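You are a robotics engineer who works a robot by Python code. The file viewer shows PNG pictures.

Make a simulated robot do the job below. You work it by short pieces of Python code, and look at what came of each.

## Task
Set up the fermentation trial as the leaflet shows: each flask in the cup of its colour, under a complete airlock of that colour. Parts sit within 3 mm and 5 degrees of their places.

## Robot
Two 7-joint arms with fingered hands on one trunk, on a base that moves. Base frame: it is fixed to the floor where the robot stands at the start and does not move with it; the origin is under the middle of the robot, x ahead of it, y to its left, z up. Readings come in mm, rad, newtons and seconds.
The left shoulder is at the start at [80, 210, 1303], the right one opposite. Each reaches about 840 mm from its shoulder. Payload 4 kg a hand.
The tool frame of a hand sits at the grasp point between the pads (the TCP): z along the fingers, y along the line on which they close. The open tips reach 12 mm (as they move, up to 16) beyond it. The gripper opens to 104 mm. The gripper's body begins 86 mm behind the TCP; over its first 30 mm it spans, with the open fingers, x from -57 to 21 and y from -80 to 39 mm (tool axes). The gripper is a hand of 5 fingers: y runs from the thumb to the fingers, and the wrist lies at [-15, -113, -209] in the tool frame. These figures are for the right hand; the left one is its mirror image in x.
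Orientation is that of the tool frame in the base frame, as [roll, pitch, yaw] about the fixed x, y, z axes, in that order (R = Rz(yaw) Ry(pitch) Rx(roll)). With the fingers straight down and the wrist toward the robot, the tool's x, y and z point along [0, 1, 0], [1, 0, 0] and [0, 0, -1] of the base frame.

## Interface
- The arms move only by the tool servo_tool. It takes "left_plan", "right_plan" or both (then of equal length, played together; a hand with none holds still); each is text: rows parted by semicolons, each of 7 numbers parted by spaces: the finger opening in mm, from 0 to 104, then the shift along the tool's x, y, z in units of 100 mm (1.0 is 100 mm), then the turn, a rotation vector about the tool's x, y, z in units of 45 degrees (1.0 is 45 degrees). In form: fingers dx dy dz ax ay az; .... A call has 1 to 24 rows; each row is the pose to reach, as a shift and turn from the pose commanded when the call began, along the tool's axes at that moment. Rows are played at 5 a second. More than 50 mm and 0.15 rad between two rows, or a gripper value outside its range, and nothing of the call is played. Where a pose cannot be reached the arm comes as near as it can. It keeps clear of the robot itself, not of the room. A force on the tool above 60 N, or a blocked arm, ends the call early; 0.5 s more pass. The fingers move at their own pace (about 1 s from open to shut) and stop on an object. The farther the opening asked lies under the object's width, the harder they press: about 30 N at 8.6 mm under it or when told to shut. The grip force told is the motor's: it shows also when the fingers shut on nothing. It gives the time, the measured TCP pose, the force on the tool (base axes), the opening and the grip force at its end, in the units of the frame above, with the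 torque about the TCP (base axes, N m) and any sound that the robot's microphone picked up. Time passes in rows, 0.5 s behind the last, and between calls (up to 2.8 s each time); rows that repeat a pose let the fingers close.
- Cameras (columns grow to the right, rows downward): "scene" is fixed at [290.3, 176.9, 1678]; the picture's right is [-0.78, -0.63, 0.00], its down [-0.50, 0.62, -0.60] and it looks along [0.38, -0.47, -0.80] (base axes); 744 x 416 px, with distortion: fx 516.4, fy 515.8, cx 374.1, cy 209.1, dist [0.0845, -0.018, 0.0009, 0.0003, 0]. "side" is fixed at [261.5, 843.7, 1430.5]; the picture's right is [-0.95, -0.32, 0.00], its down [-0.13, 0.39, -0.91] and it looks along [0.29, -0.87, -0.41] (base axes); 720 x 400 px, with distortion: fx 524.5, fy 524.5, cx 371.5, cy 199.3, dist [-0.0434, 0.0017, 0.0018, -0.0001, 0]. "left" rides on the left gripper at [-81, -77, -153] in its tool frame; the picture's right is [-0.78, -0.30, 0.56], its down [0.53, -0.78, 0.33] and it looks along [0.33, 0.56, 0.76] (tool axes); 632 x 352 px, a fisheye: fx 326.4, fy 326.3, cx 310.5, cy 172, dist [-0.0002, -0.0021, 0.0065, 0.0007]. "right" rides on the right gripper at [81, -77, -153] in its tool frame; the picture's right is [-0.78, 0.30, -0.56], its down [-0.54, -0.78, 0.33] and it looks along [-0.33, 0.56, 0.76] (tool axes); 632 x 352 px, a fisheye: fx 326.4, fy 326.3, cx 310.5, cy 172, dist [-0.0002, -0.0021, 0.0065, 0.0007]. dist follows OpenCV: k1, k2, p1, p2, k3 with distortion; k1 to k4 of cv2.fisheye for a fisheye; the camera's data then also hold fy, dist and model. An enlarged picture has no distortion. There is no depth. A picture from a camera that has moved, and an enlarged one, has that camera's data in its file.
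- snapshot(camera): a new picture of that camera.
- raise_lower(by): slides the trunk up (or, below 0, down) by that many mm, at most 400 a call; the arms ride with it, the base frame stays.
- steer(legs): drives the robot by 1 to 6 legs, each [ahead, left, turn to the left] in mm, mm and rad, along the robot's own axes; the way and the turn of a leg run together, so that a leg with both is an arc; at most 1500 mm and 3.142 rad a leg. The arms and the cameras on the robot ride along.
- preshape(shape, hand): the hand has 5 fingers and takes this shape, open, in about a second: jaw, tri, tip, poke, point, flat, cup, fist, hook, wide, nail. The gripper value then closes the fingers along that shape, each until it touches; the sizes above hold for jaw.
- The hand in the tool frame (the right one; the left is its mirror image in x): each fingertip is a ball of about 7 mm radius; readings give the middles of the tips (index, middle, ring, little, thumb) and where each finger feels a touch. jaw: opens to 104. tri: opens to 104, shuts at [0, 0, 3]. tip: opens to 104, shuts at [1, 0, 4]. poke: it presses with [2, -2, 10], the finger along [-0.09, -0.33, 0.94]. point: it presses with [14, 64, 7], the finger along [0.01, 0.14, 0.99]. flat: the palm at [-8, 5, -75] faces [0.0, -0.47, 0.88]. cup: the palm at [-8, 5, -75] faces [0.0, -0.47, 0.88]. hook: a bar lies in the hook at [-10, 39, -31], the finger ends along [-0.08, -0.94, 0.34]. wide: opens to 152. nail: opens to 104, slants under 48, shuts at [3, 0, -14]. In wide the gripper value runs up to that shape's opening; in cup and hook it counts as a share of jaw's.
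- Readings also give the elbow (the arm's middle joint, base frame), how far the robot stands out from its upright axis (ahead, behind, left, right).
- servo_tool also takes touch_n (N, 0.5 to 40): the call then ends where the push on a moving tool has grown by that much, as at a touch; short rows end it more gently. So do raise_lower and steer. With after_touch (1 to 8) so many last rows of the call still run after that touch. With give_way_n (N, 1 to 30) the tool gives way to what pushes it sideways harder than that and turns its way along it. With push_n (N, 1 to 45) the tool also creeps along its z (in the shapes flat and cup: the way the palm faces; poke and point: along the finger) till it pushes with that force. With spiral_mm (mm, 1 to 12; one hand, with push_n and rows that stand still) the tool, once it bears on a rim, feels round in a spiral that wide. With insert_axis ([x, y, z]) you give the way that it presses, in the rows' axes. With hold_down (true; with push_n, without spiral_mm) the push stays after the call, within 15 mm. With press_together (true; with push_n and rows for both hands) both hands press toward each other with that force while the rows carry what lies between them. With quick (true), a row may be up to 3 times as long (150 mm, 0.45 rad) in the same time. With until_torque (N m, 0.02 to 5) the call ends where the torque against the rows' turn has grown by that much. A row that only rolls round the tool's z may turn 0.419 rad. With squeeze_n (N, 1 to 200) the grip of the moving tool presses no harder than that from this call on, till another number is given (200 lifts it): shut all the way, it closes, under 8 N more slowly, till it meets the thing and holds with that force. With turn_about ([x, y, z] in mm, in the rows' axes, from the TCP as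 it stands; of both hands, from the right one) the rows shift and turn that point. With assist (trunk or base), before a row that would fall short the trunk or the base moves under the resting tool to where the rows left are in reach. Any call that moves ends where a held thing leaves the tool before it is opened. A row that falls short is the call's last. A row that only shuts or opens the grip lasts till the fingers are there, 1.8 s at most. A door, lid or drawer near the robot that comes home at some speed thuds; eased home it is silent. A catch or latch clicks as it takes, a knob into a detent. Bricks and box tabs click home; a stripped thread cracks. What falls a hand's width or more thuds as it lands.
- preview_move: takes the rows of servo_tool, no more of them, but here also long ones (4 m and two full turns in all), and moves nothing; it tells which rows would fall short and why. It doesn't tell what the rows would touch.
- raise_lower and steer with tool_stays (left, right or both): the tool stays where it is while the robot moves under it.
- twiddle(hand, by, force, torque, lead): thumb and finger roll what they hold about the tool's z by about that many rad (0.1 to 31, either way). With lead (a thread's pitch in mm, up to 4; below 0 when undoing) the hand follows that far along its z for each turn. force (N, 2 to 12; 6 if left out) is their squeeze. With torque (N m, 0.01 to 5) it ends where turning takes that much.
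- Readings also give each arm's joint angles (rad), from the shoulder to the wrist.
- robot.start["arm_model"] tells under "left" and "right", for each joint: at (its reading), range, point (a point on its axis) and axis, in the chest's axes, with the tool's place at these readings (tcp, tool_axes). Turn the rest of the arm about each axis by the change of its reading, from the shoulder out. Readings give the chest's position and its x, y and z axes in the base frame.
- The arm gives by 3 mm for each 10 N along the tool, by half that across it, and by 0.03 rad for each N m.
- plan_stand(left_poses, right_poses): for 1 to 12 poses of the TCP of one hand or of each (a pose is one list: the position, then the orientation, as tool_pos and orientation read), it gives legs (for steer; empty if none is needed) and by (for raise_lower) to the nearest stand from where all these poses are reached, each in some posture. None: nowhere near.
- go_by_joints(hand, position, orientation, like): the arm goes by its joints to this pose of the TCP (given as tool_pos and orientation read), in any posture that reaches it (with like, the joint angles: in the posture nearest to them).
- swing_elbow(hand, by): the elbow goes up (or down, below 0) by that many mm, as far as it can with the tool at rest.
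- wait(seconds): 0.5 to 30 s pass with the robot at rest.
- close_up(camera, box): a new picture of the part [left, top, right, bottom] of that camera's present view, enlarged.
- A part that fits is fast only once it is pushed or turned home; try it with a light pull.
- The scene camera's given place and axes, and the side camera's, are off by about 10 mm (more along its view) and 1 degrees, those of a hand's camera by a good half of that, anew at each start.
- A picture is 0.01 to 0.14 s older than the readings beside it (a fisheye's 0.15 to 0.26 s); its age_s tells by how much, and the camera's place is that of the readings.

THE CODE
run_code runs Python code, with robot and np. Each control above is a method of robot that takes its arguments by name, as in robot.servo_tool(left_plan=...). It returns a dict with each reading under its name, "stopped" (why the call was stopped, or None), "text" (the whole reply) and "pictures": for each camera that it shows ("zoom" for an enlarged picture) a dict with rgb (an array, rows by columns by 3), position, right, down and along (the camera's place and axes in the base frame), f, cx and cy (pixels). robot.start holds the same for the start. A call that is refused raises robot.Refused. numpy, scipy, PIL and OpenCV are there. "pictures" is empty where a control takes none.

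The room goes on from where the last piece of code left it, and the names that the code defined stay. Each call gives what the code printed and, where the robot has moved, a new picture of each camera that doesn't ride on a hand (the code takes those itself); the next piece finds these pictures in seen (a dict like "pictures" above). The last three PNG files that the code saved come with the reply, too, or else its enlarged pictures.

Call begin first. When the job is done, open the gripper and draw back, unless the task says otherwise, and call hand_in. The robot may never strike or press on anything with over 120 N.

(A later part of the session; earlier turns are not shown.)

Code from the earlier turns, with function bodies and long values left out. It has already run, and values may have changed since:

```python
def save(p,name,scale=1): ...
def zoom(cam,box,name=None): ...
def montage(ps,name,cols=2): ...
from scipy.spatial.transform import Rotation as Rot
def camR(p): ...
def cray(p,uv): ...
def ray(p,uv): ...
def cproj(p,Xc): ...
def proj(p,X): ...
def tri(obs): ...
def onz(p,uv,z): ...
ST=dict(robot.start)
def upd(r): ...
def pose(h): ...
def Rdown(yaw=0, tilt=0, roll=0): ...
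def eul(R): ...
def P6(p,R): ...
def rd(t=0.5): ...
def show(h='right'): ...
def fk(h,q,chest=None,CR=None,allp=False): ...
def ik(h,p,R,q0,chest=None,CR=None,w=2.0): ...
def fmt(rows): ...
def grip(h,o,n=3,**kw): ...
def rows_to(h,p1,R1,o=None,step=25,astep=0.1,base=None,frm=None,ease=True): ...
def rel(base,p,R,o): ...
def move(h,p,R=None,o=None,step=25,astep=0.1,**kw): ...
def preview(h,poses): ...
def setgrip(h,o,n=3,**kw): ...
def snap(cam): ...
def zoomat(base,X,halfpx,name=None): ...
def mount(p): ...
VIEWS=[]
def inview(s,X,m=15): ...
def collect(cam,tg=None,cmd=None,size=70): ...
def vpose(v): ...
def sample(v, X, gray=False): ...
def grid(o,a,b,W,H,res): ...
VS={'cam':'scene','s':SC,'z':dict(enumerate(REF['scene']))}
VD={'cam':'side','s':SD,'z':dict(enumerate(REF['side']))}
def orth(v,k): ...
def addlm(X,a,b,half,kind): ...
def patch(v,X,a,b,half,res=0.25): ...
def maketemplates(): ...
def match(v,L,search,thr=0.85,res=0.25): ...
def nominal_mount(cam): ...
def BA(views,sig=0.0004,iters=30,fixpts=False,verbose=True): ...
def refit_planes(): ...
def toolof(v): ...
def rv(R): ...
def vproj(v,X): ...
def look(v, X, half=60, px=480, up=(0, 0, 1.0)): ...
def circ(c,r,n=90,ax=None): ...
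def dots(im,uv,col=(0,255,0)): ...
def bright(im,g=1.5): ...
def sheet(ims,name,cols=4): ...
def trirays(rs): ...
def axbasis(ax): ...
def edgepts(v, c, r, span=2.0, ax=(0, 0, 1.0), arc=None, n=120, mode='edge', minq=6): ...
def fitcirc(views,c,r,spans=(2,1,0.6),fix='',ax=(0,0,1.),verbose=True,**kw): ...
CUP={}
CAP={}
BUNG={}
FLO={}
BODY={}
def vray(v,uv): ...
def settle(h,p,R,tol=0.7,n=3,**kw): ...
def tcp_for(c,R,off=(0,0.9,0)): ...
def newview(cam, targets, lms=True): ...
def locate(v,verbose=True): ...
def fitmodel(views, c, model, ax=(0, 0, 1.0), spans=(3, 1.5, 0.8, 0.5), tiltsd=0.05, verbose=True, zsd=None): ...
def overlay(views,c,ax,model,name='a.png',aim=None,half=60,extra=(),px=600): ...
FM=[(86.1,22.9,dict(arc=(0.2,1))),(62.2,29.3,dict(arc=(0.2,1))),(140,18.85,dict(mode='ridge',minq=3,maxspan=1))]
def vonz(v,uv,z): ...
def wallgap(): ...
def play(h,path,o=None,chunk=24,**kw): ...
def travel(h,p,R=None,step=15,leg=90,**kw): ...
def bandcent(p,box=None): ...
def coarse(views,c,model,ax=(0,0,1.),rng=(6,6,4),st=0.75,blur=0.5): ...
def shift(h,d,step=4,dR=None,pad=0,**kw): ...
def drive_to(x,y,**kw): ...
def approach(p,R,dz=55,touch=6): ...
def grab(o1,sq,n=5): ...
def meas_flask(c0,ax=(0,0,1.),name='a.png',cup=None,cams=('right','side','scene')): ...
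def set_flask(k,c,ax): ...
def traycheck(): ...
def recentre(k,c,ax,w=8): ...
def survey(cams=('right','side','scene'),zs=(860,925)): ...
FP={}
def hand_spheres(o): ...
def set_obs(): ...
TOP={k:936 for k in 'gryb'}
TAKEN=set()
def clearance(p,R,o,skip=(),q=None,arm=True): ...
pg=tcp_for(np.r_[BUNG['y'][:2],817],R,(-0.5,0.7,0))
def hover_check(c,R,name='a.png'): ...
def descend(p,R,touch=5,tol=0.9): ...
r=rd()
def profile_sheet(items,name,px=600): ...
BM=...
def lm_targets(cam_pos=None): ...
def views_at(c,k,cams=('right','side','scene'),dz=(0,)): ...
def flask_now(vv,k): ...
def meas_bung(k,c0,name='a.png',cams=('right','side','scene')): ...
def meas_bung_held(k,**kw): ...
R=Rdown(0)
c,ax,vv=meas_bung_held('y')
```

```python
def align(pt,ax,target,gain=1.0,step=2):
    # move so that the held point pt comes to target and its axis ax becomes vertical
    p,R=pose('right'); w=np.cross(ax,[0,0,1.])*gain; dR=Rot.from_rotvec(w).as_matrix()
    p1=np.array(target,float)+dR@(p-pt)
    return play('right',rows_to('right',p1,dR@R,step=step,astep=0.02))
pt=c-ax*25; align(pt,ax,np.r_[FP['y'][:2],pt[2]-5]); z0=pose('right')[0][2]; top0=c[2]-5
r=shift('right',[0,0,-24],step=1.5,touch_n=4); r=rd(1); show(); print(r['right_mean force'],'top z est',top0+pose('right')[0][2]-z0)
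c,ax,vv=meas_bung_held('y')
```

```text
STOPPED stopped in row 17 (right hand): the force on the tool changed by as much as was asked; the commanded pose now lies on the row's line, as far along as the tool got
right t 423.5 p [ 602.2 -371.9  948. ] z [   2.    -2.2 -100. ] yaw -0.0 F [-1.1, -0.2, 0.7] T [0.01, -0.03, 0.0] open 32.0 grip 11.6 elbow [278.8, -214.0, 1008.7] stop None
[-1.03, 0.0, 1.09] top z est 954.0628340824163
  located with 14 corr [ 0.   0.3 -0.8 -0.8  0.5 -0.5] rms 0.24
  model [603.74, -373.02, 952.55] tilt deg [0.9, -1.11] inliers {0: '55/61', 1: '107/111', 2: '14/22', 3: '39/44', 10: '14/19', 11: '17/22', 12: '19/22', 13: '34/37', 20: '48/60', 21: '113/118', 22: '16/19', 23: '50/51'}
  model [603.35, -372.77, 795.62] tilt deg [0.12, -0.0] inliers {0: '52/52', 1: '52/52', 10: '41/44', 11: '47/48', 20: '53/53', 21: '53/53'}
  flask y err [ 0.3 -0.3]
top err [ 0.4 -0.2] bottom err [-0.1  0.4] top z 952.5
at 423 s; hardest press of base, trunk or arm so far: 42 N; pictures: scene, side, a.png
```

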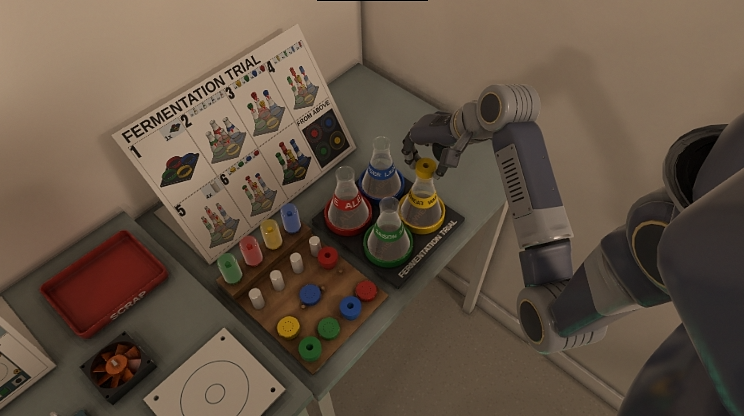

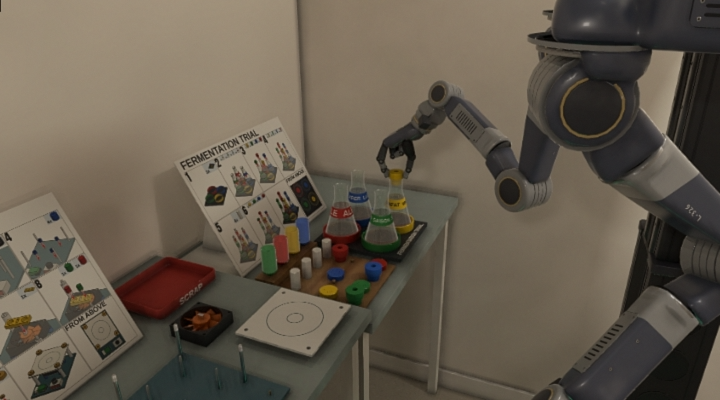

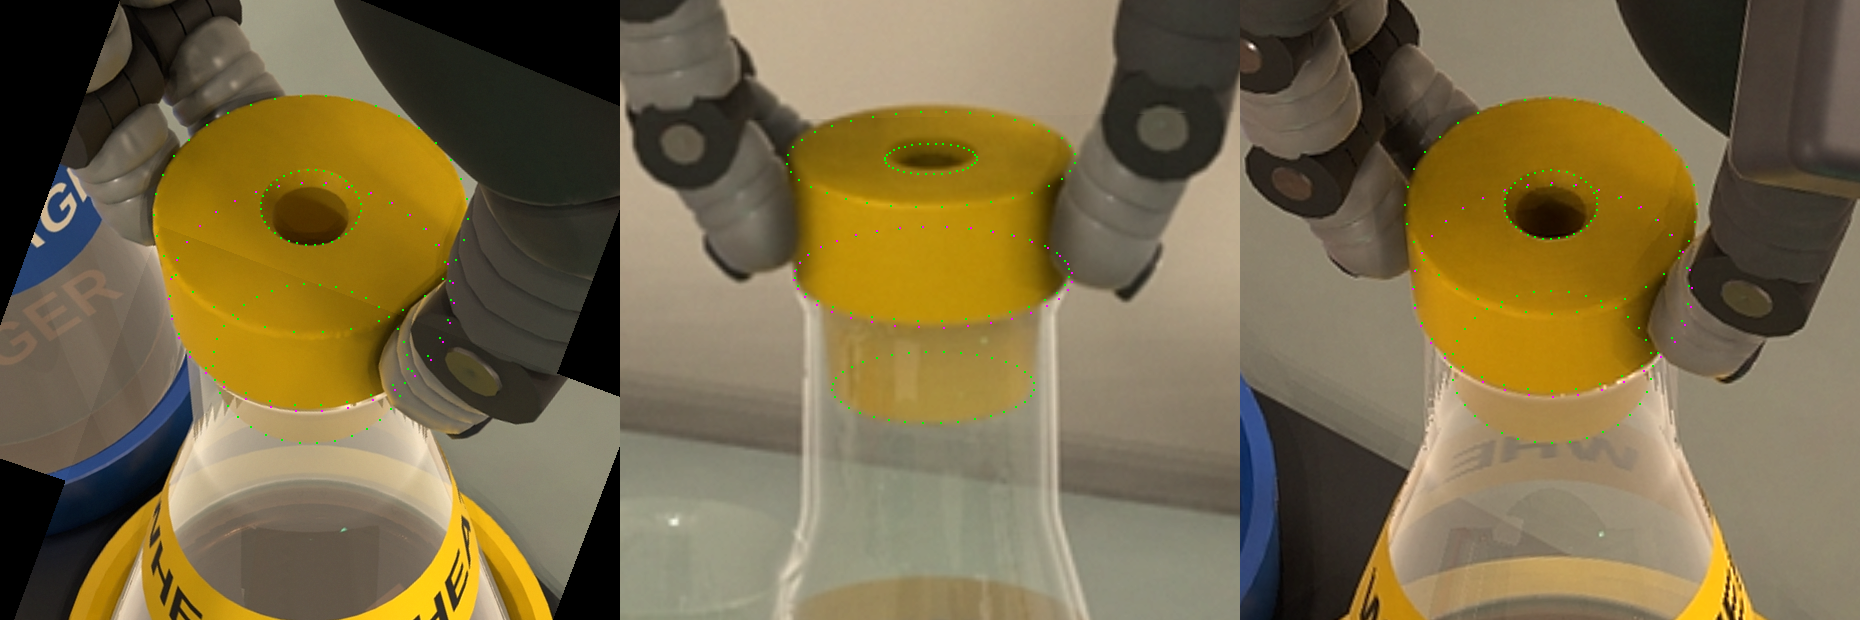

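```python
r=shift('right',[0,0,-4],step=0.7,touch_n=6); r=rd(); show(); print(r['right_mean force'])
setgrip('right',56,1); shift('right',[0,0,35],step=7); rd(1)
c,ax,vv=meas_bung('y',np.r_[FP['y'][:2],952.2])
```

```text
right t 425.9 p [ 602.8 -371.4  946.9] z [  2.4  -2.3 -99.9] yaw -0.1 F [1.5, -0.5, 4.4] T [-0.02, 0.07, 0.0] open 31.8 grip 12.3 elbow [278.8, -214.0, 1008.7] stop None
[0.9, -0.21, 4.51]
  located with 27 corr [-0.1 -0.8  0.4 -0.5 -0.8 -0.4] rms 0.35
  model [603.79, -372.65, 952.7] tilt deg [0.78, -1.03] inliers {0: '64/64', 1: '92/104', 2: '38/46', 3: '33/41', 10: '23/24', 11: '11/17', 12: '15/17', 13: '38/40', 20: '63/63', 21: '114/116', 22: '24/28', 23: '50/51'}
  model [603.29, -372.49, 795.7] tilt deg [0.21, -0.01] inliers {0: '52/52', 1: '52/52', 10: '40/43', 11: '39/42', 20: '53/53', 21: '53/53'}
  flask y err [0.3 0. ]
top err [ 0.5 -0.2] bottom err [0.  0.4] top z 952.7
at 431 s; hardest press of base, trunk or arm so far: 42 N; pictures: scene, side, a.png
```

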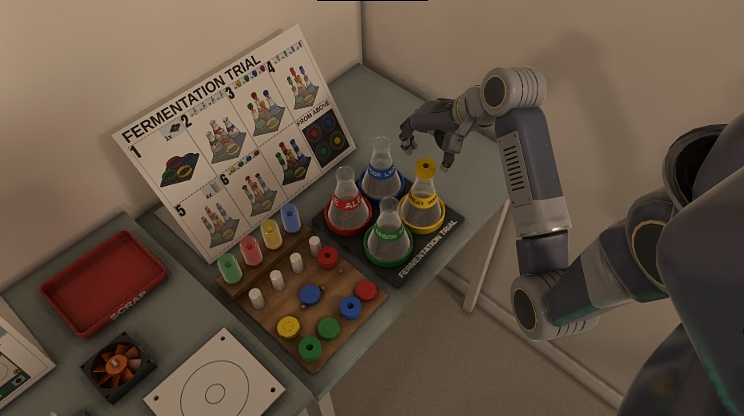

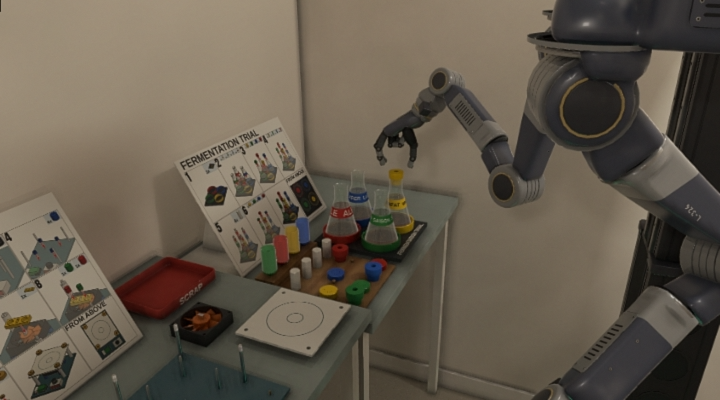

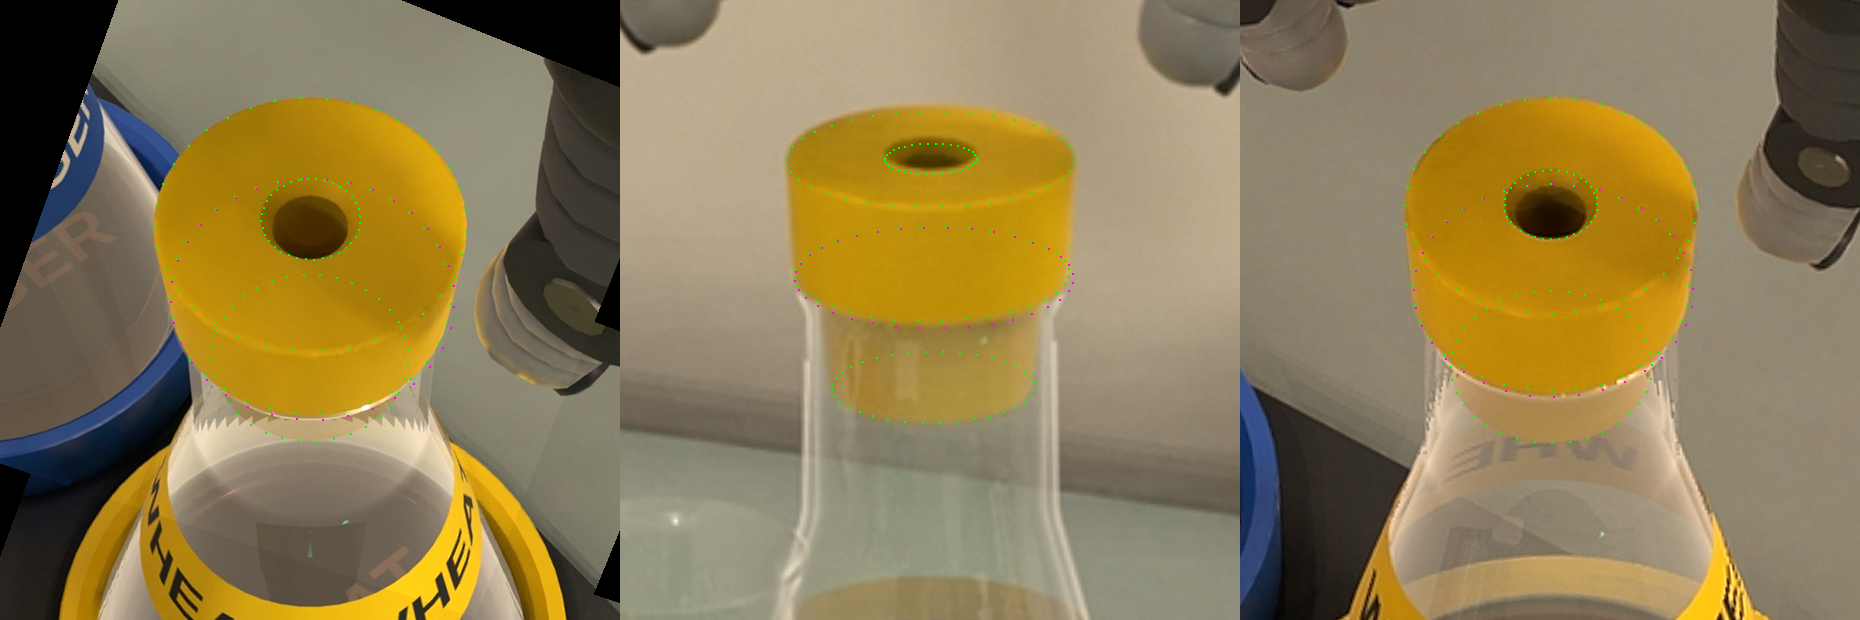

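```python
a=fitcirc(vv,np.r_[FP['y'][:2],953],6.2,spans=(0.8,0.5),minq=3)
b=fitcirc(vv,np.r_[a[:2],953],19.2,spans=(1.5,0.8,0.5),arc=(-1,0.1))
b2=fitcirc(vv,np.r_[a[:2],936],18.6,spans=(1.5,0.8,0.5),arc=(0.1,1),minq=3)
b3=fitcirc(vv,np.r_[a[:2],920],13.75,spans=(1.5,0.8,0.5),arc=(0.1,1),minq=3)
for z,r_,arc in((953,19.2,(-1,0.1)),(936,18.6,(0.1,1)),(920,13.75,(0.2,1))): fitcirc(vv,np.r_[a[:2],z],r_,spans=(1.5,0.8,0.5),arc=arc,minq=3,fix='xy')
```

```text
fit [603.49, -372.24, 953.51, 6.13] views 3 n 303 inl 0.94
  fit [603.41, -372.1, 953.19, 19.31] views 3 n 184 inl 0.94
  fit [603.46, -372.2, 936.12, 18.52] views 3 n 152 inl 0.83
  fit [603.5, -372.22, 919.88, 13.72] views 3 n 145 inl 0.88
  fit [603.49, -372.24, 953.04, 19.3] views 3 n 179 inl 0.94
  fit [603.49, -372.24, 936.12, 18.54] views 3 n 156 inl 0.81
  fit [603.49, -372.24, 919.94, 13.76] views 3 n 141 inl 0.88
at 431 s; hardest press of base, trunk or arm so far: 42 N; pictures: none, as the robot has not moved
```

```python
BM=[(-0.4,19.3,dict(arc=(-1,0.1))),(0,6.15,dict(minq=3,maxspan=1)),(-17.4,18.55,dict(arc=(0.1,1),minq=3)),(-33.6,13.75,dict(arc=(0.2,1),minq=3))]
TOP['y']=954; set_obs()
def safe_z(): return max(TOP.values())
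def pick_bung(k,yaw):
    R=Rdown(yaw); pg=tcp_for(np.r_[BUNG[k][:2],818],R,(-0.7,0.7,0))
    print(clearance(pg,R,54,skip=('bung'+k,)))
    p,_=pose('right'); zt=1005
    if p[2]<zt-3: travel('right',[p[0],p[1],zt],step=20)
    setgrip('right',53,1)
    y1=max(pg[1],-135)
    travel('right',[max(pg[0],620),y1,zt],Rdown(-10),step=30,leg=150); travel('right',[max(pg[0],620),y1,930],Rdown(max(yaw,-20)),step=25)
    travel('right',[pg[0],max(pg[1],-150),885],R,step=25); travel('right',pg+[0,0,35],R,step=15)
    descend(pg,R); grab(46,12)
    shift('right',[0,0,12],step=3,touch_n=8); shift('right',[0,0,30],step=8); rd(); show()
    assert 28<ST['right_opening']<38
    TAKEN.add(('bung',k)); set_obs()
    save(snap('right'),'b.png')
    travel('right',[max(pg[0],620),y1,900],R,step=15); travel('right',[max(pg[0],620),y1,935],Rdown(max(yaw,-15)),step=20); travel('right',[max(pg[0],620),y1,1012],Rdown(-5),step=20)
def over_flask(k,z,yaw=0,off=(-1.2,1,0),zt=1012):
    R=Rdown(yaw); p=tcp_for(np.r_[FP[k][:2],z],R,off)
    travel('right',[p[0],p[1],zt],R,step=20,leg=130); move('right',p,R,step=8); rd(1); show()
pick_bung('g',-15); over_flask('g',971); c,ax,vv=meas_bung_held('g')
```

```text
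([(10.3, 'capy', 'hand0'), (19.7, 'capg', 'hand12'), (45.0, 'bungb', 'hand45')], 'ik 0 q [-0.34, 0.14, -0.37, 1.45, -0.5, -1.23, 1.05] elbow [243.0, -190.0, 1004.0]')
right t 447.2 p [585.4  -9.1 818. ] z [  -0.1   -0.2 -100. ] yaw -14.9 F [0.5, -0.5, -0.1] T [-0.02, 0.04, -0.01] open 52.5 grip 0.0 elbow [243.2, -187.3, 1003.5] stop None
  err [-0.2  2.3  0. ]
grab open 32.6 grip 8.7 touch [[6.2, 17.7, 3.8], [-7.2, 18.8, 3.5], None, None, [0.0, -17.8, 2.8]] tips [[7.7, 23.6, 4.2], [-7.7, 22.8, 3.7], [0.3, -24.4, 3.1]] F [-0.1, -0.9, -0.2]
right t 454.0 p [584.8 -10.8 860.5] z [  -0.1   -0.2 -100. ] yaw -14.9 F [0.1, 0.1, -1.2] T [0.01, 0.01, 0.01] open 31.0 grip 11.9 elbow [246.3, -186.2, 1004.8] stop None
OFF by [ 0.7 -4.1 -1. ] 0.002
right t 465.3 p [ 611.  -268.9  970.2] z [  -0.3    0.1 -100. ] yaw 0.3 F [-0.3, -0.3, -0.1] T [0.03, 0.02, -0.02] open 31.8 grip 11.8 elbow [265.6, -201.1, 1007.3] stop None
  located with 31 corr [-0.3 -0.8 -0.1 -0.4 -0.4 -0.1] rms 0.3
  model [611.28, -271.05, 975.64] tilt deg [-0.4, -0.39] inliers {0: '56/59', 1: '95/100', 2: '38/43', 3: '46/47', 10: '54/59', 11: '109/119', 12: '41/41', 13: '52/52', 20: '40/47', 21: '104/110', 22: '36/38', 23: '52/52'}
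  model [610.0, -269.54, 795.6] tilt deg [0.01, -0.0] inliers {0: '52/52', 1: '52/52', 10: '52/52', 11: '52/52', 20: '53/53', 21: '53/53'}
  flask g err [-0.6 -0.8]
top err [ 1.3 -1.5] bottom err [ 1.5 -1.3] top z 975.6
at 465 s; hardest press of base, trunk or arm so far: 42 N; pictures: scene, side, b.png, a.png
```

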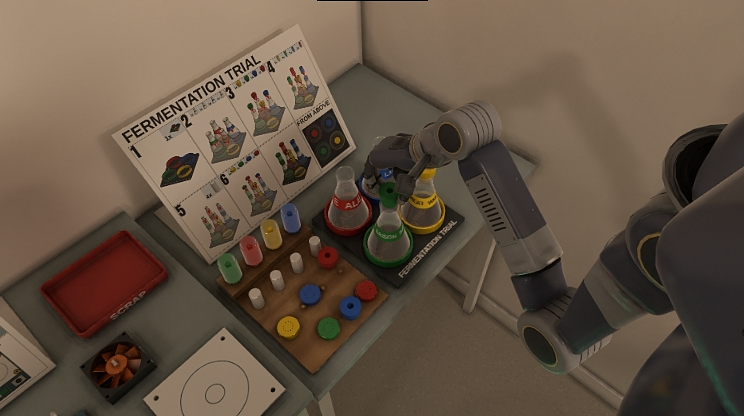

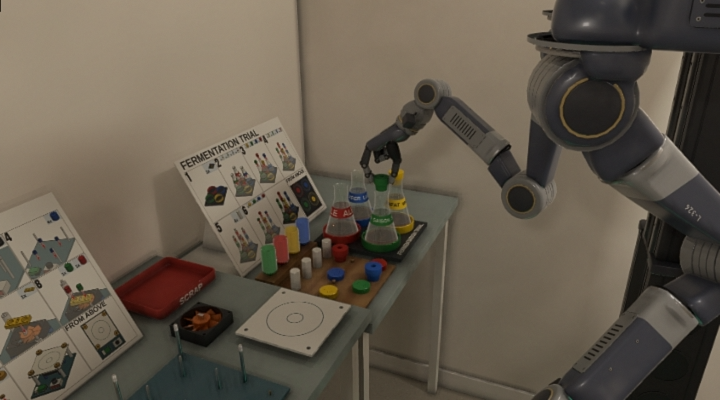

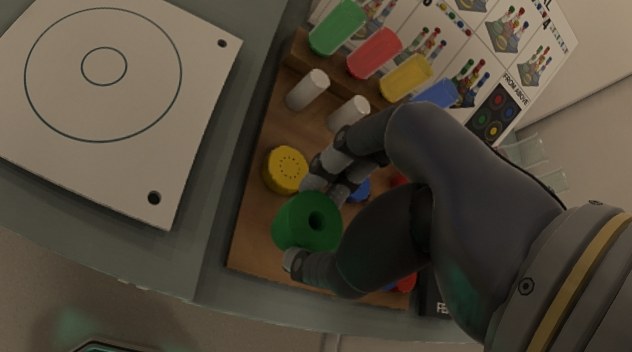

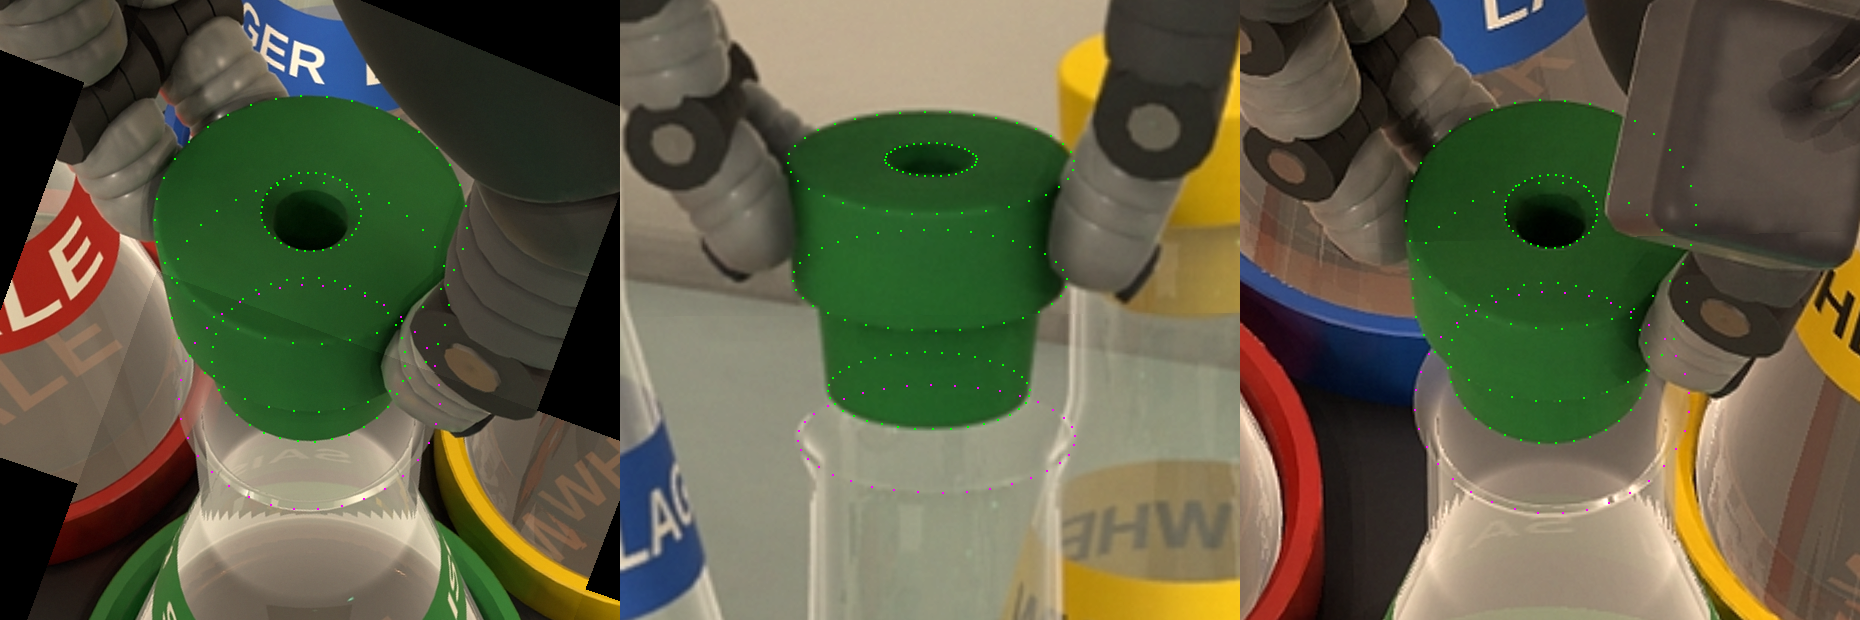

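```python
BP={'y':np.array([603.5,-372.2,953.5])}
def put_bung(k,c,ax):
    pt=c-ax*25; align(pt,ax,np.r_[FP[k][:2],pt[2]-3]); z0=pose('right')[0][2]; top0=c[2]-3
    r=shift('right',[0,0,953.5-top0-4],step=1.5,touch_n=4); r=rd(); show(); zt=top0+pose('right')[0][2]-z0; print(r['right_mean force'],'top z est',zt)
    assert zt<956.5
    r=shift('right',[0,0,-4],step=0.7,touch_n=6); r=rd(); print(r['right_mean force'])
    setgrip('right',56,1); shift('right',[0,0,35],step=7); rd(1)
    c,ax,vv=meas_bung(k,np.r_[FP[k][:2],953.5],name='c.png'); BP[k]=c; TOP[k]=954; set_obs()
    return c,ax,vv
c,ax,vv=put_bung('g',c,ax)
```

```text
STOPPED stopped in row 17 (right hand): the force on the tool changed by as much as was asked; the commanded pose now lies on the row's line, as far along as the tool got
right t 470.7 p [ 610.2 -267.4  948.6] z [  -0.9   -0.5 -100. ] yaw 0.2 F [0.6, -1.2, 1.8] T [0.03, -0.02, -0.01] open 31.0 grip 12.1 elbow [254.0, -199.7, 1000.3] stop None
[-0.29, -0.67, 1.76] top z est 954.3387151147878
[1.36, -0.61, 5.61]
  located with 34 corr [-0.7 -0.6 -0.8  0.2  0.2 -0.6] rms 0.48
  model [610.59, -268.43, 953.36] tilt deg [0.01, -0.13] inliers {0: '63/64', 1: '96/104', 2: '53/55', 3: '30/35', 10: '59/59', 11: '116/120', 12: '32/38', 13: '51/53', 20: '63/63', 21: '112/116', 22: '43/47', 23: '49/51'}
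  model [609.93, -268.56, 795.61] tilt deg [0.11, 0.0] inliers {0: '52/52', 1: '52/52', 10: '52/53', 11: '53/53', 20: '53/53', 21: '53/53'}
  flask g err [-0.7  0.2]
top err [0.7 0.1] bottom err [0.7 0.2] top z 953.4
at 478 s; hardest press of base, trunk or arm so far: 42 N; pictures: scene, side, c.png
```

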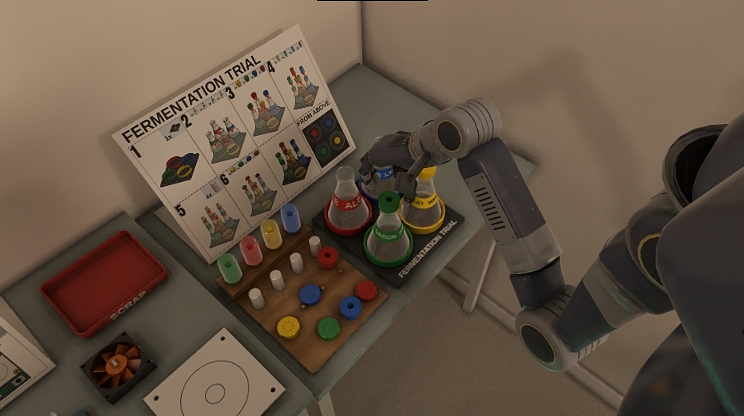

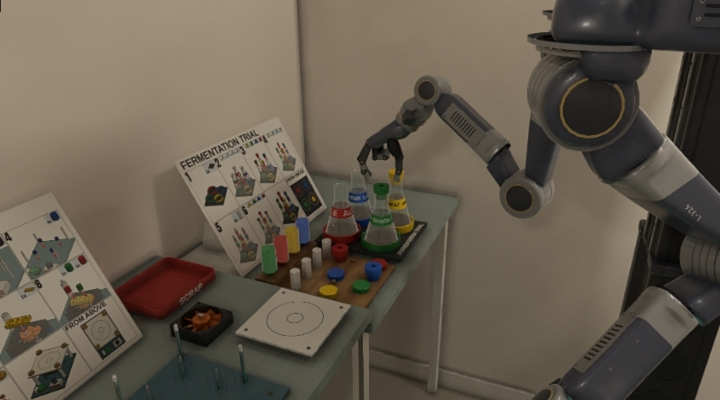

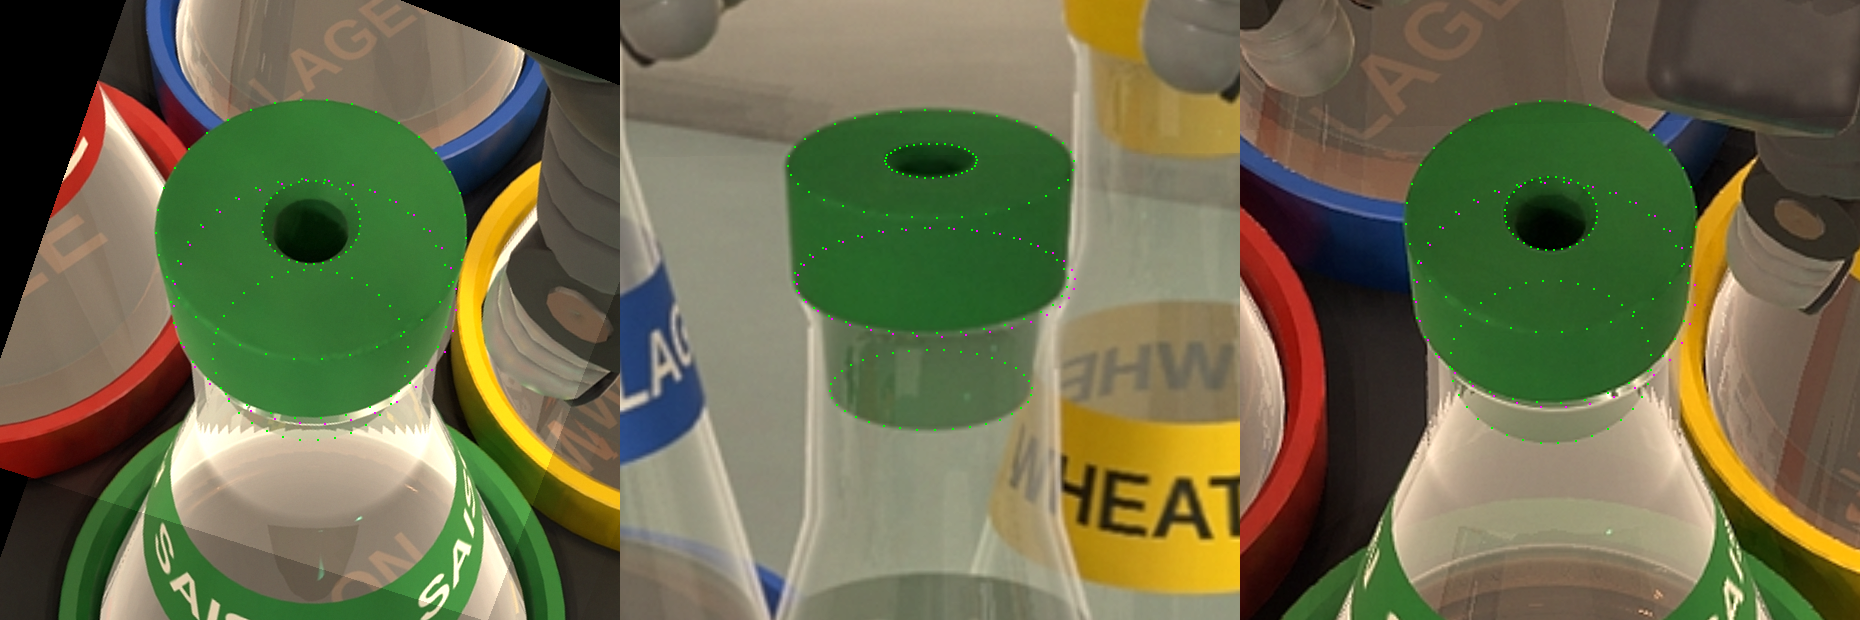

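```python
pick_bung('b',-15); print(clearance(np.r_[FP['b'][:2],948],Rdown(0),56,skip=('Fb',))); over_flask('b',971); c,ax,vv=meas_bung_held('b')
```

```text
([(18.9, 'capr', 'hand12'), (27.1, 'capb', 'hand1'), (29.4, 'capg', 'hand0')], 'ik 0 q [-0.1, -0.05, -0.26, 1.62, -0.42, -1.06, 0.72] elbow [184.0, -201.0, 1004.0]')
right t 491.8 p [ 579.1 -112.2  817.9] z [  -0.1    0.2 -100. ] yaw -15.1 F [-0.3, 0.1, -1.5] T [0.02, 0.01, 0.0] open 52.5 grip 0.1 elbow [184.1, -204.1, 1006.6] stop None
  err [ 0.1  0.5 -0.1]
grab open 31.8 grip 10.5 touch [[6.6, 18.7, 4.1], [-7.6, 18.5, 2.5], None, None, [-0.8, -19.4, 3.6]] tips [[8.4, 22.5, 3.9], [-8.9, 23.4, 3.2], [0.1, -23.9, 3.1]] F [-0.1, 0.1, 0.3]
right t 498.7 p [ 578.8 -112.7  860.4] z [  -0.1    0.2 -100. ] yaw -15.1 F [1.2, 0.1, 0.2] T [0.03, -0.02, 0.01] open 32.5 grip 11.5 elbow [190.8, -201.5, 1000.8] stop None
([(35.8, 'Fy', 'hand27'), (71.2, 'Fr', 'hand0'), (95.6, 'Fg', 'hand27')], 'ik 0 q [0.41, 0.61, 0.12, 1.28, 0.25, -1.32, -0.52] elbow [360.0, -252.0, 1046.0]')
right t 511.6 p [ 709.2 -377.9  971.7] z [   0.3    0.2 -100. ] yaw 0.1 F [0.0, -0.3, -1.2] T [0.02, 0.02, 0.0] open 31.6 grip 8.8 elbow [369.6, -253.0, 1046.5] stop None
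  located with 10 corr [ 0.5 -0.7 -0.4 -0.3 -0.7 -0.8] rms 0.37
  model [710.72, -379.98, 976.73] tilt deg [0.13, 0.65] inliers {0: '53/59', 1: '109/114', 2: '34/40', 3: '44/48', 10: '46/52', 11: '98/108', 12: '46/47', 13: '51/52', 20: '54/58', 21: '106/110', 22: '38/44', 23: '52/52'}
  model [712.39, -379.92, 795.83] tilt deg [-0.0, -0.0] inliers {0: '52/52', 1: '52/52', 10: '52/52', 11: '48/49', 20: '52/52', 21: '52/52'}
  flask b err [-0.2  0.6]
top err [-1.7 -0.1] bottom err [-1.8 -0.4] top z 976.7
at 512 s; hardest press of base, trunk or arm so far: 42 N; pictures: scene, side, b.png, a.png
```

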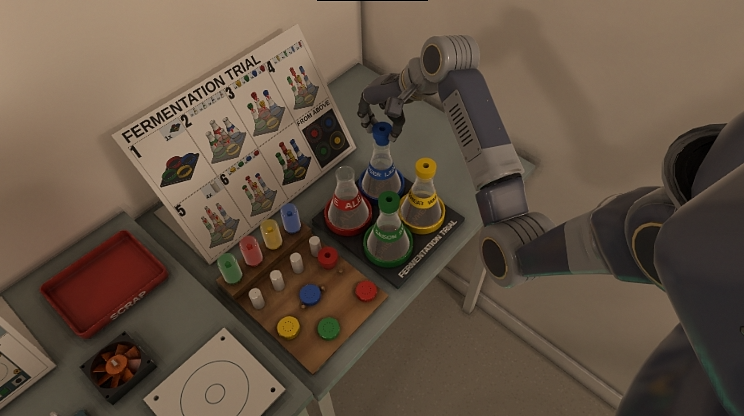

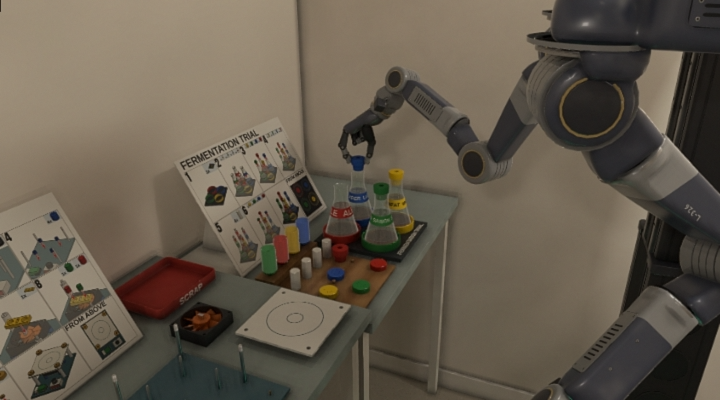

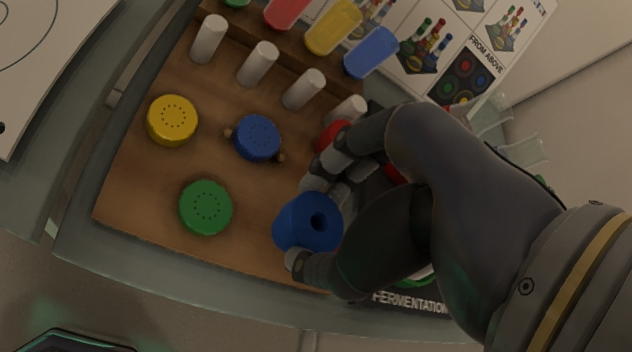

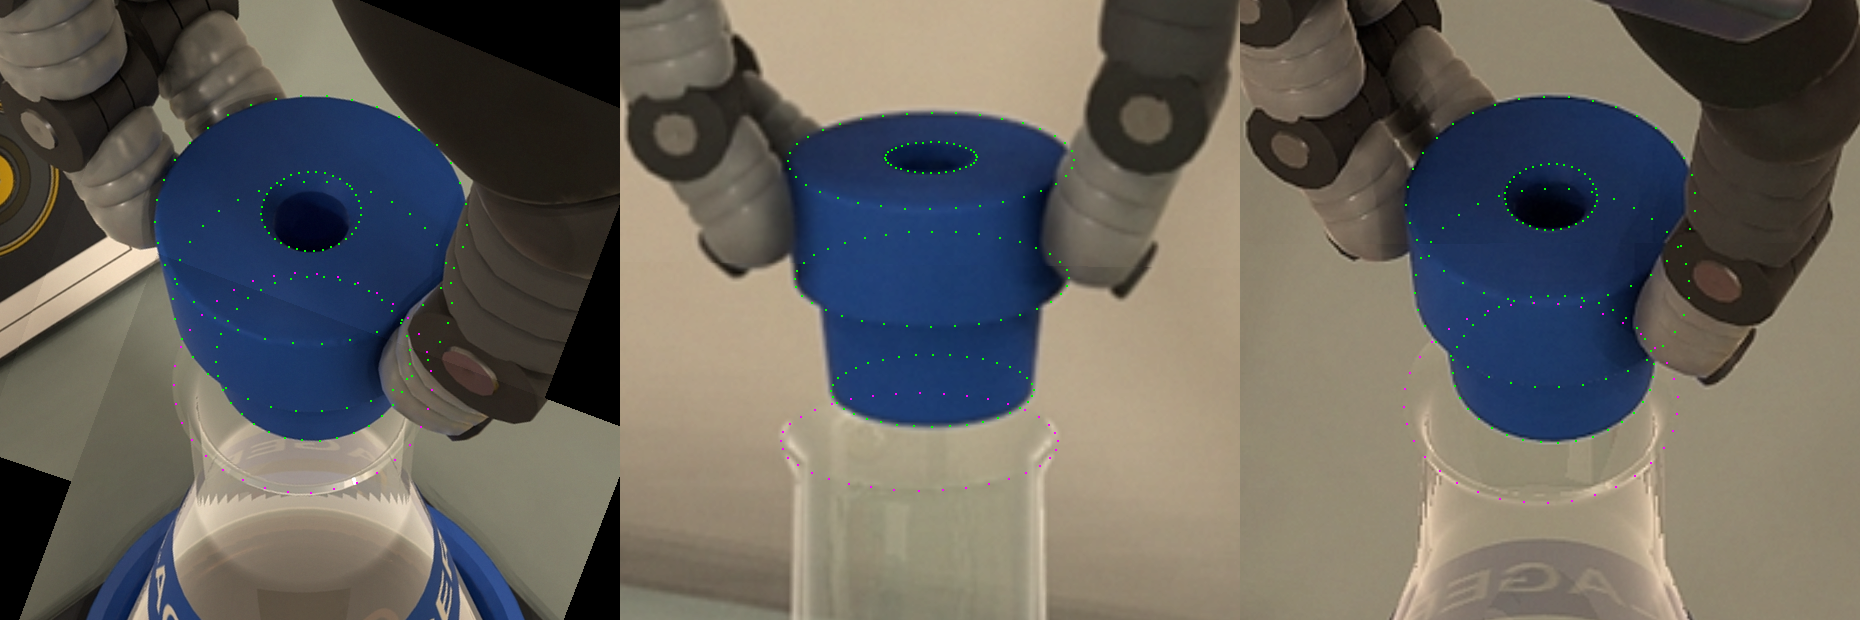

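```python
c,ax,vv=put_bung('b',c,ax)
for yaw in(-65,-70,-75,-80,-85): print(yaw,*clearance(np.r_[BUNG['r'][:2],818],Rdown(yaw),53,skip=('bungr',)))
```

```text
STOPPED stopped in row 19 (right hand): the force on the tool changed by as much as was asked; the commanded pose now lies on the row's line, as far along as the tool got
right t 517.2 p [ 712.8 -377.7  949. ] z [   0.1    1.5 -100. ] yaw 0.2 F [0.6, 0.4, 0.9] T [-0.03, -0.01, 0.0] open 32.4 grip 11.4 elbow [361.3, -247.7, 1043.3] stop None
[0.19, -0.07, 0.49] top z est 954.6296987413506
[-0.77, -0.23, 5.9]
  located with 10 corr [-0.6 -1.1 -0.3  0.7 -0.7 -0.2] rms 0.41
  model [713.26, -380.29, 953.72] tilt deg [0.1, -0.12] inliers {0: '64/64', 1: '99/107', 2: '56/56', 3: '30/36', 10: '59/59', 11: '118/118', 12: '47/47', 13: '41/41', 20: '64/64', 21: '112/114', 22: '55/55', 23: '52/52'}
  model [713.18, -379.97, 795.75] tilt deg [-0.0, -0.01] inliers {0: '52/52', 1: '52/52', 10: '52/52', 11: '48/49', 20: '52/52', 21: '52/52'}
  flask b err [0.6 0.6]
top err [ 0.1 -0.3] bottom err [ 0.  -0.2] top z 953.7
-65 [(7.9, 'flo3', 'hand0'), (15.7, 'Fr', 'hand18'), (20.7, 'capb', 'hand24')] ik 0 q [-0.22, 0.48, -0.12, 1.02, -0.59, -1.45, 1.52] elbow [335.0, -168.0, 1029.0]
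-70 [(10.8, 'flo3', 'hand0'), (16.6, 'Fr', 'hand18'), (20.1, 'capb', 'hand24')] ik 0 q [-0.23, 0.52, -0.12, 0.97, -0.59, -1.49, 1.6] elbow [344.0, -165.0, 1033.0]
-75 [(13.6, 'flo3', 'hand0'), (15.7, 'Fr', 'hand6'), (19.8, 'capb', 'hand24')] ik 0 q [-0.24, 0.55, -0.11, 0.92, -0.58, -1.53, 1.69] elbow [353.0, -161.0, 1038.0]
-80 [(15.4, 'Fr', 'hand6'), (16.4, 'flo3', 'hand0'), (19.9, 'capb', 'hand24')] ik 0 q [-0.25, 0.59, -0.11, 0.86, -0.58, -1.57, 1.77] elbow [363.0, -157.0, 1044.0]
-85 [(15.7, 'Fr', 'hand6'), (19.1, 'flo3', 'hand0'), (20.4, 'capb', 'hand24')] ik 0 q [-0.26, 0.63, -0.1, 0.8, -0.56, -1.6, 1.85] elbow [373.0, -154.0, 1050.0]
at 525 s; hardest press of base, trunk or arm so far: 42 N; pictures: scene, side, c.png
```

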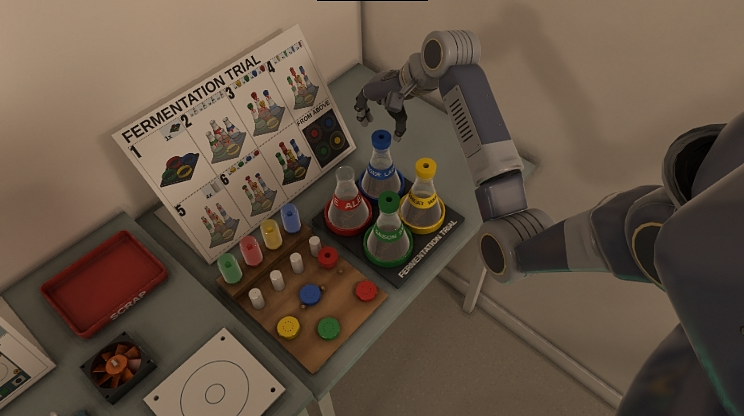

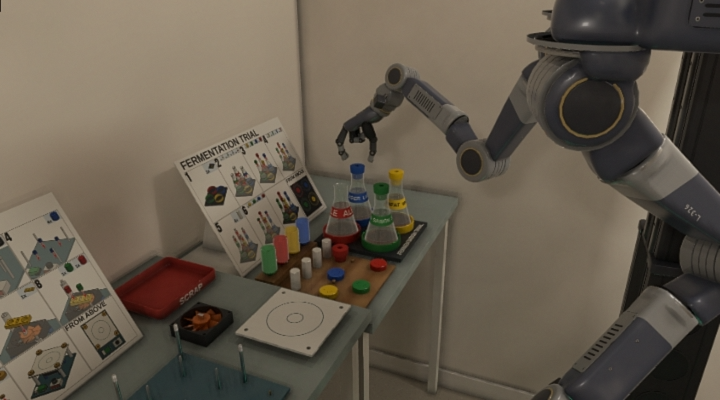

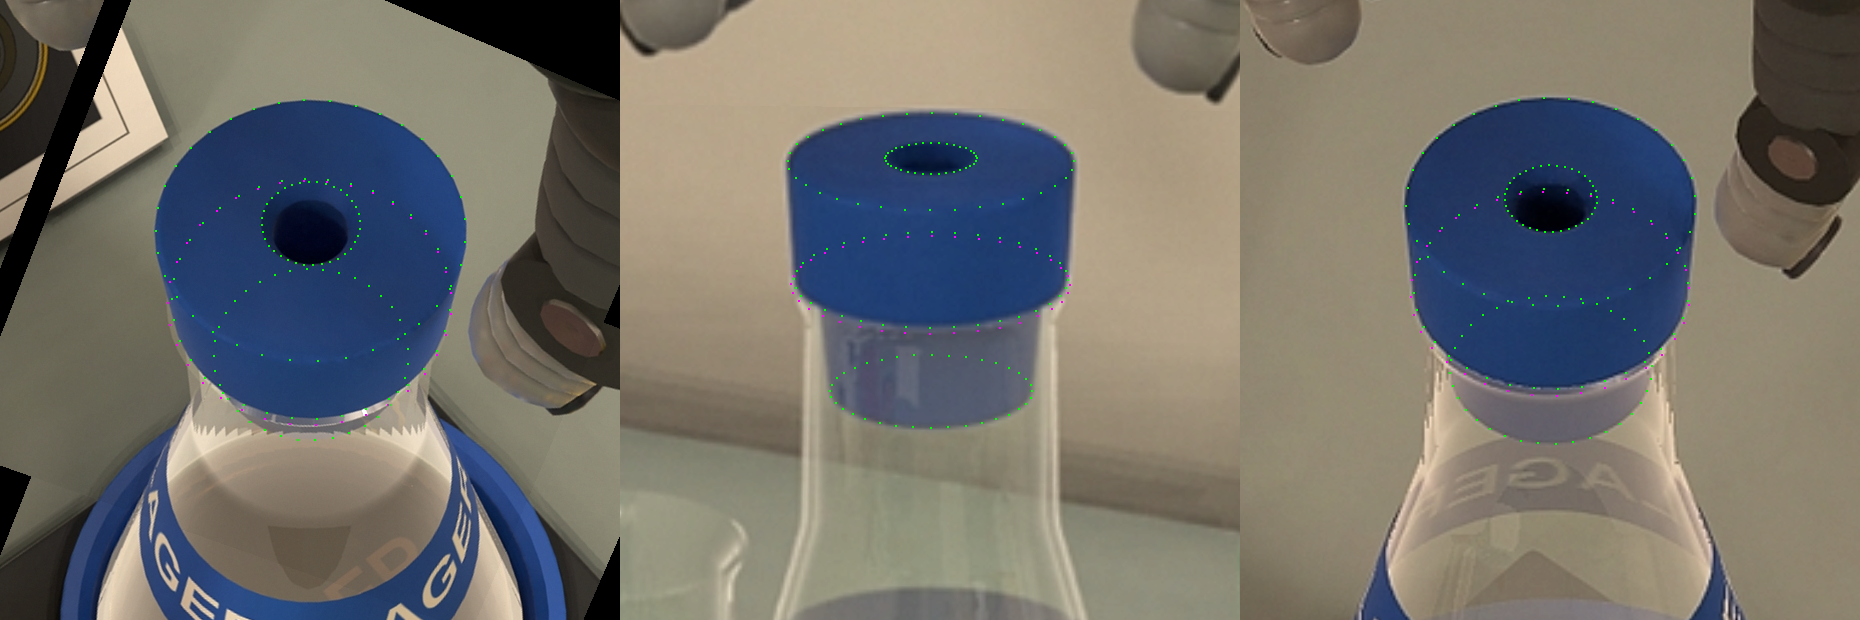

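```python
pick_bung('r',-76); print(clearance(np.r_[FP['r'][:2],948],Rdown(0),56,skip=('Fr',))); over_flask('r',971); c,ax,vv=meas_bung_held('r')
```

```text
([(13.5, 'flo3', 'hand0'), (15.9, 'Fr', 'hand6'), (18.8, 'capb', 'hand24')], 'ik 0 q [-0.25, 0.57, -0.11, 0.9, -0.58, -1.54, 1.7] elbow [356.0, -160.0, 1040.0]')
right t 542.0 p [ 682.1 -167.6  817.3] z [  -0.3    0.2 -100. ] yaw -76.0 F [-0.2, -0.3, 0.4] T [-0.05, -0.04, -0.01] open 52.7 grip 0.1 elbow [351.7, -147.2, 1036.3] stop None
  err [ 0.2 -0.  -0.7]
grab open 30.2 grip 9.1 touch [[6.4, 16.3, 3.9], [-6.7, 17.6, 3.9], None, None, [0.3, -19.0, 3.3]] tips [[9.1, 21.5, 3.8], [-9.1, 21.3, 3.4], [0.7, -25.3, 2.8]] F [0.9, 0.1, -0.2]
right t 548.5 p [ 682.4 -167.9  858.7] z [  -0.3    0.2 -100. ] yaw -76.0 F [0.1, 0.4, 0.6] T [0.0, 0.0, -0.02] open 31.4 grip 8.4 elbow [354.1, -150.8, 1039.2] stop None
([(35.8, 'Fg', 'hand27'), (50.3, 'Fb', 'hand44'), (89.8, 'Fy', 'hand27')], 'ik 0 q [0.19, 0.51, 0.07, 1.42, 0.13, -1.31, -0.27] elbow [344.0, -217.0, 1032.0]')
right t 562.4 p [ 717.3 -275.9  970.8] z [  -0.8    0.8 -100. ] yaw 0.2 F [0.3, 0.0, -0.7] T [0.0, 0.05, -0.01] open 32.2 grip 9.4 elbow [353.1, -216.7, 1033.6] stop None
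  located with 17 corr [ 0.1 -0.6 -0.3  0.6 -1.  -1.9] rms 0.58
  model [717.36, -278.35, 977.08] tilt deg [0.57, -1.5] inliers {0: '53/54', 1: '95/103', 2: '31/43', 3: '46/47', 10: '49/50', 11: '117/119', 12: '42/42', 13: '48/48', 20: '21/34', 21: '112/118', 22: '32/41', 23: '46/51'}
  model [719.98, -276.98, 795.52] tilt deg [0.02, 0.0] inliers {0: '52/52', 1: '52/52', 10: '52/52', 11: '52/52', 20: '52/52', 21: '52/52'}
  flask r err [-0.3 -0.2]
top err [-2.6 -1.4] bottom err [-2.9 -0.5] top z 977.1
at 562 s; hardest press of base, trunk or arm so far: 42 N; pictures: scene, side, b.png, a.png
```

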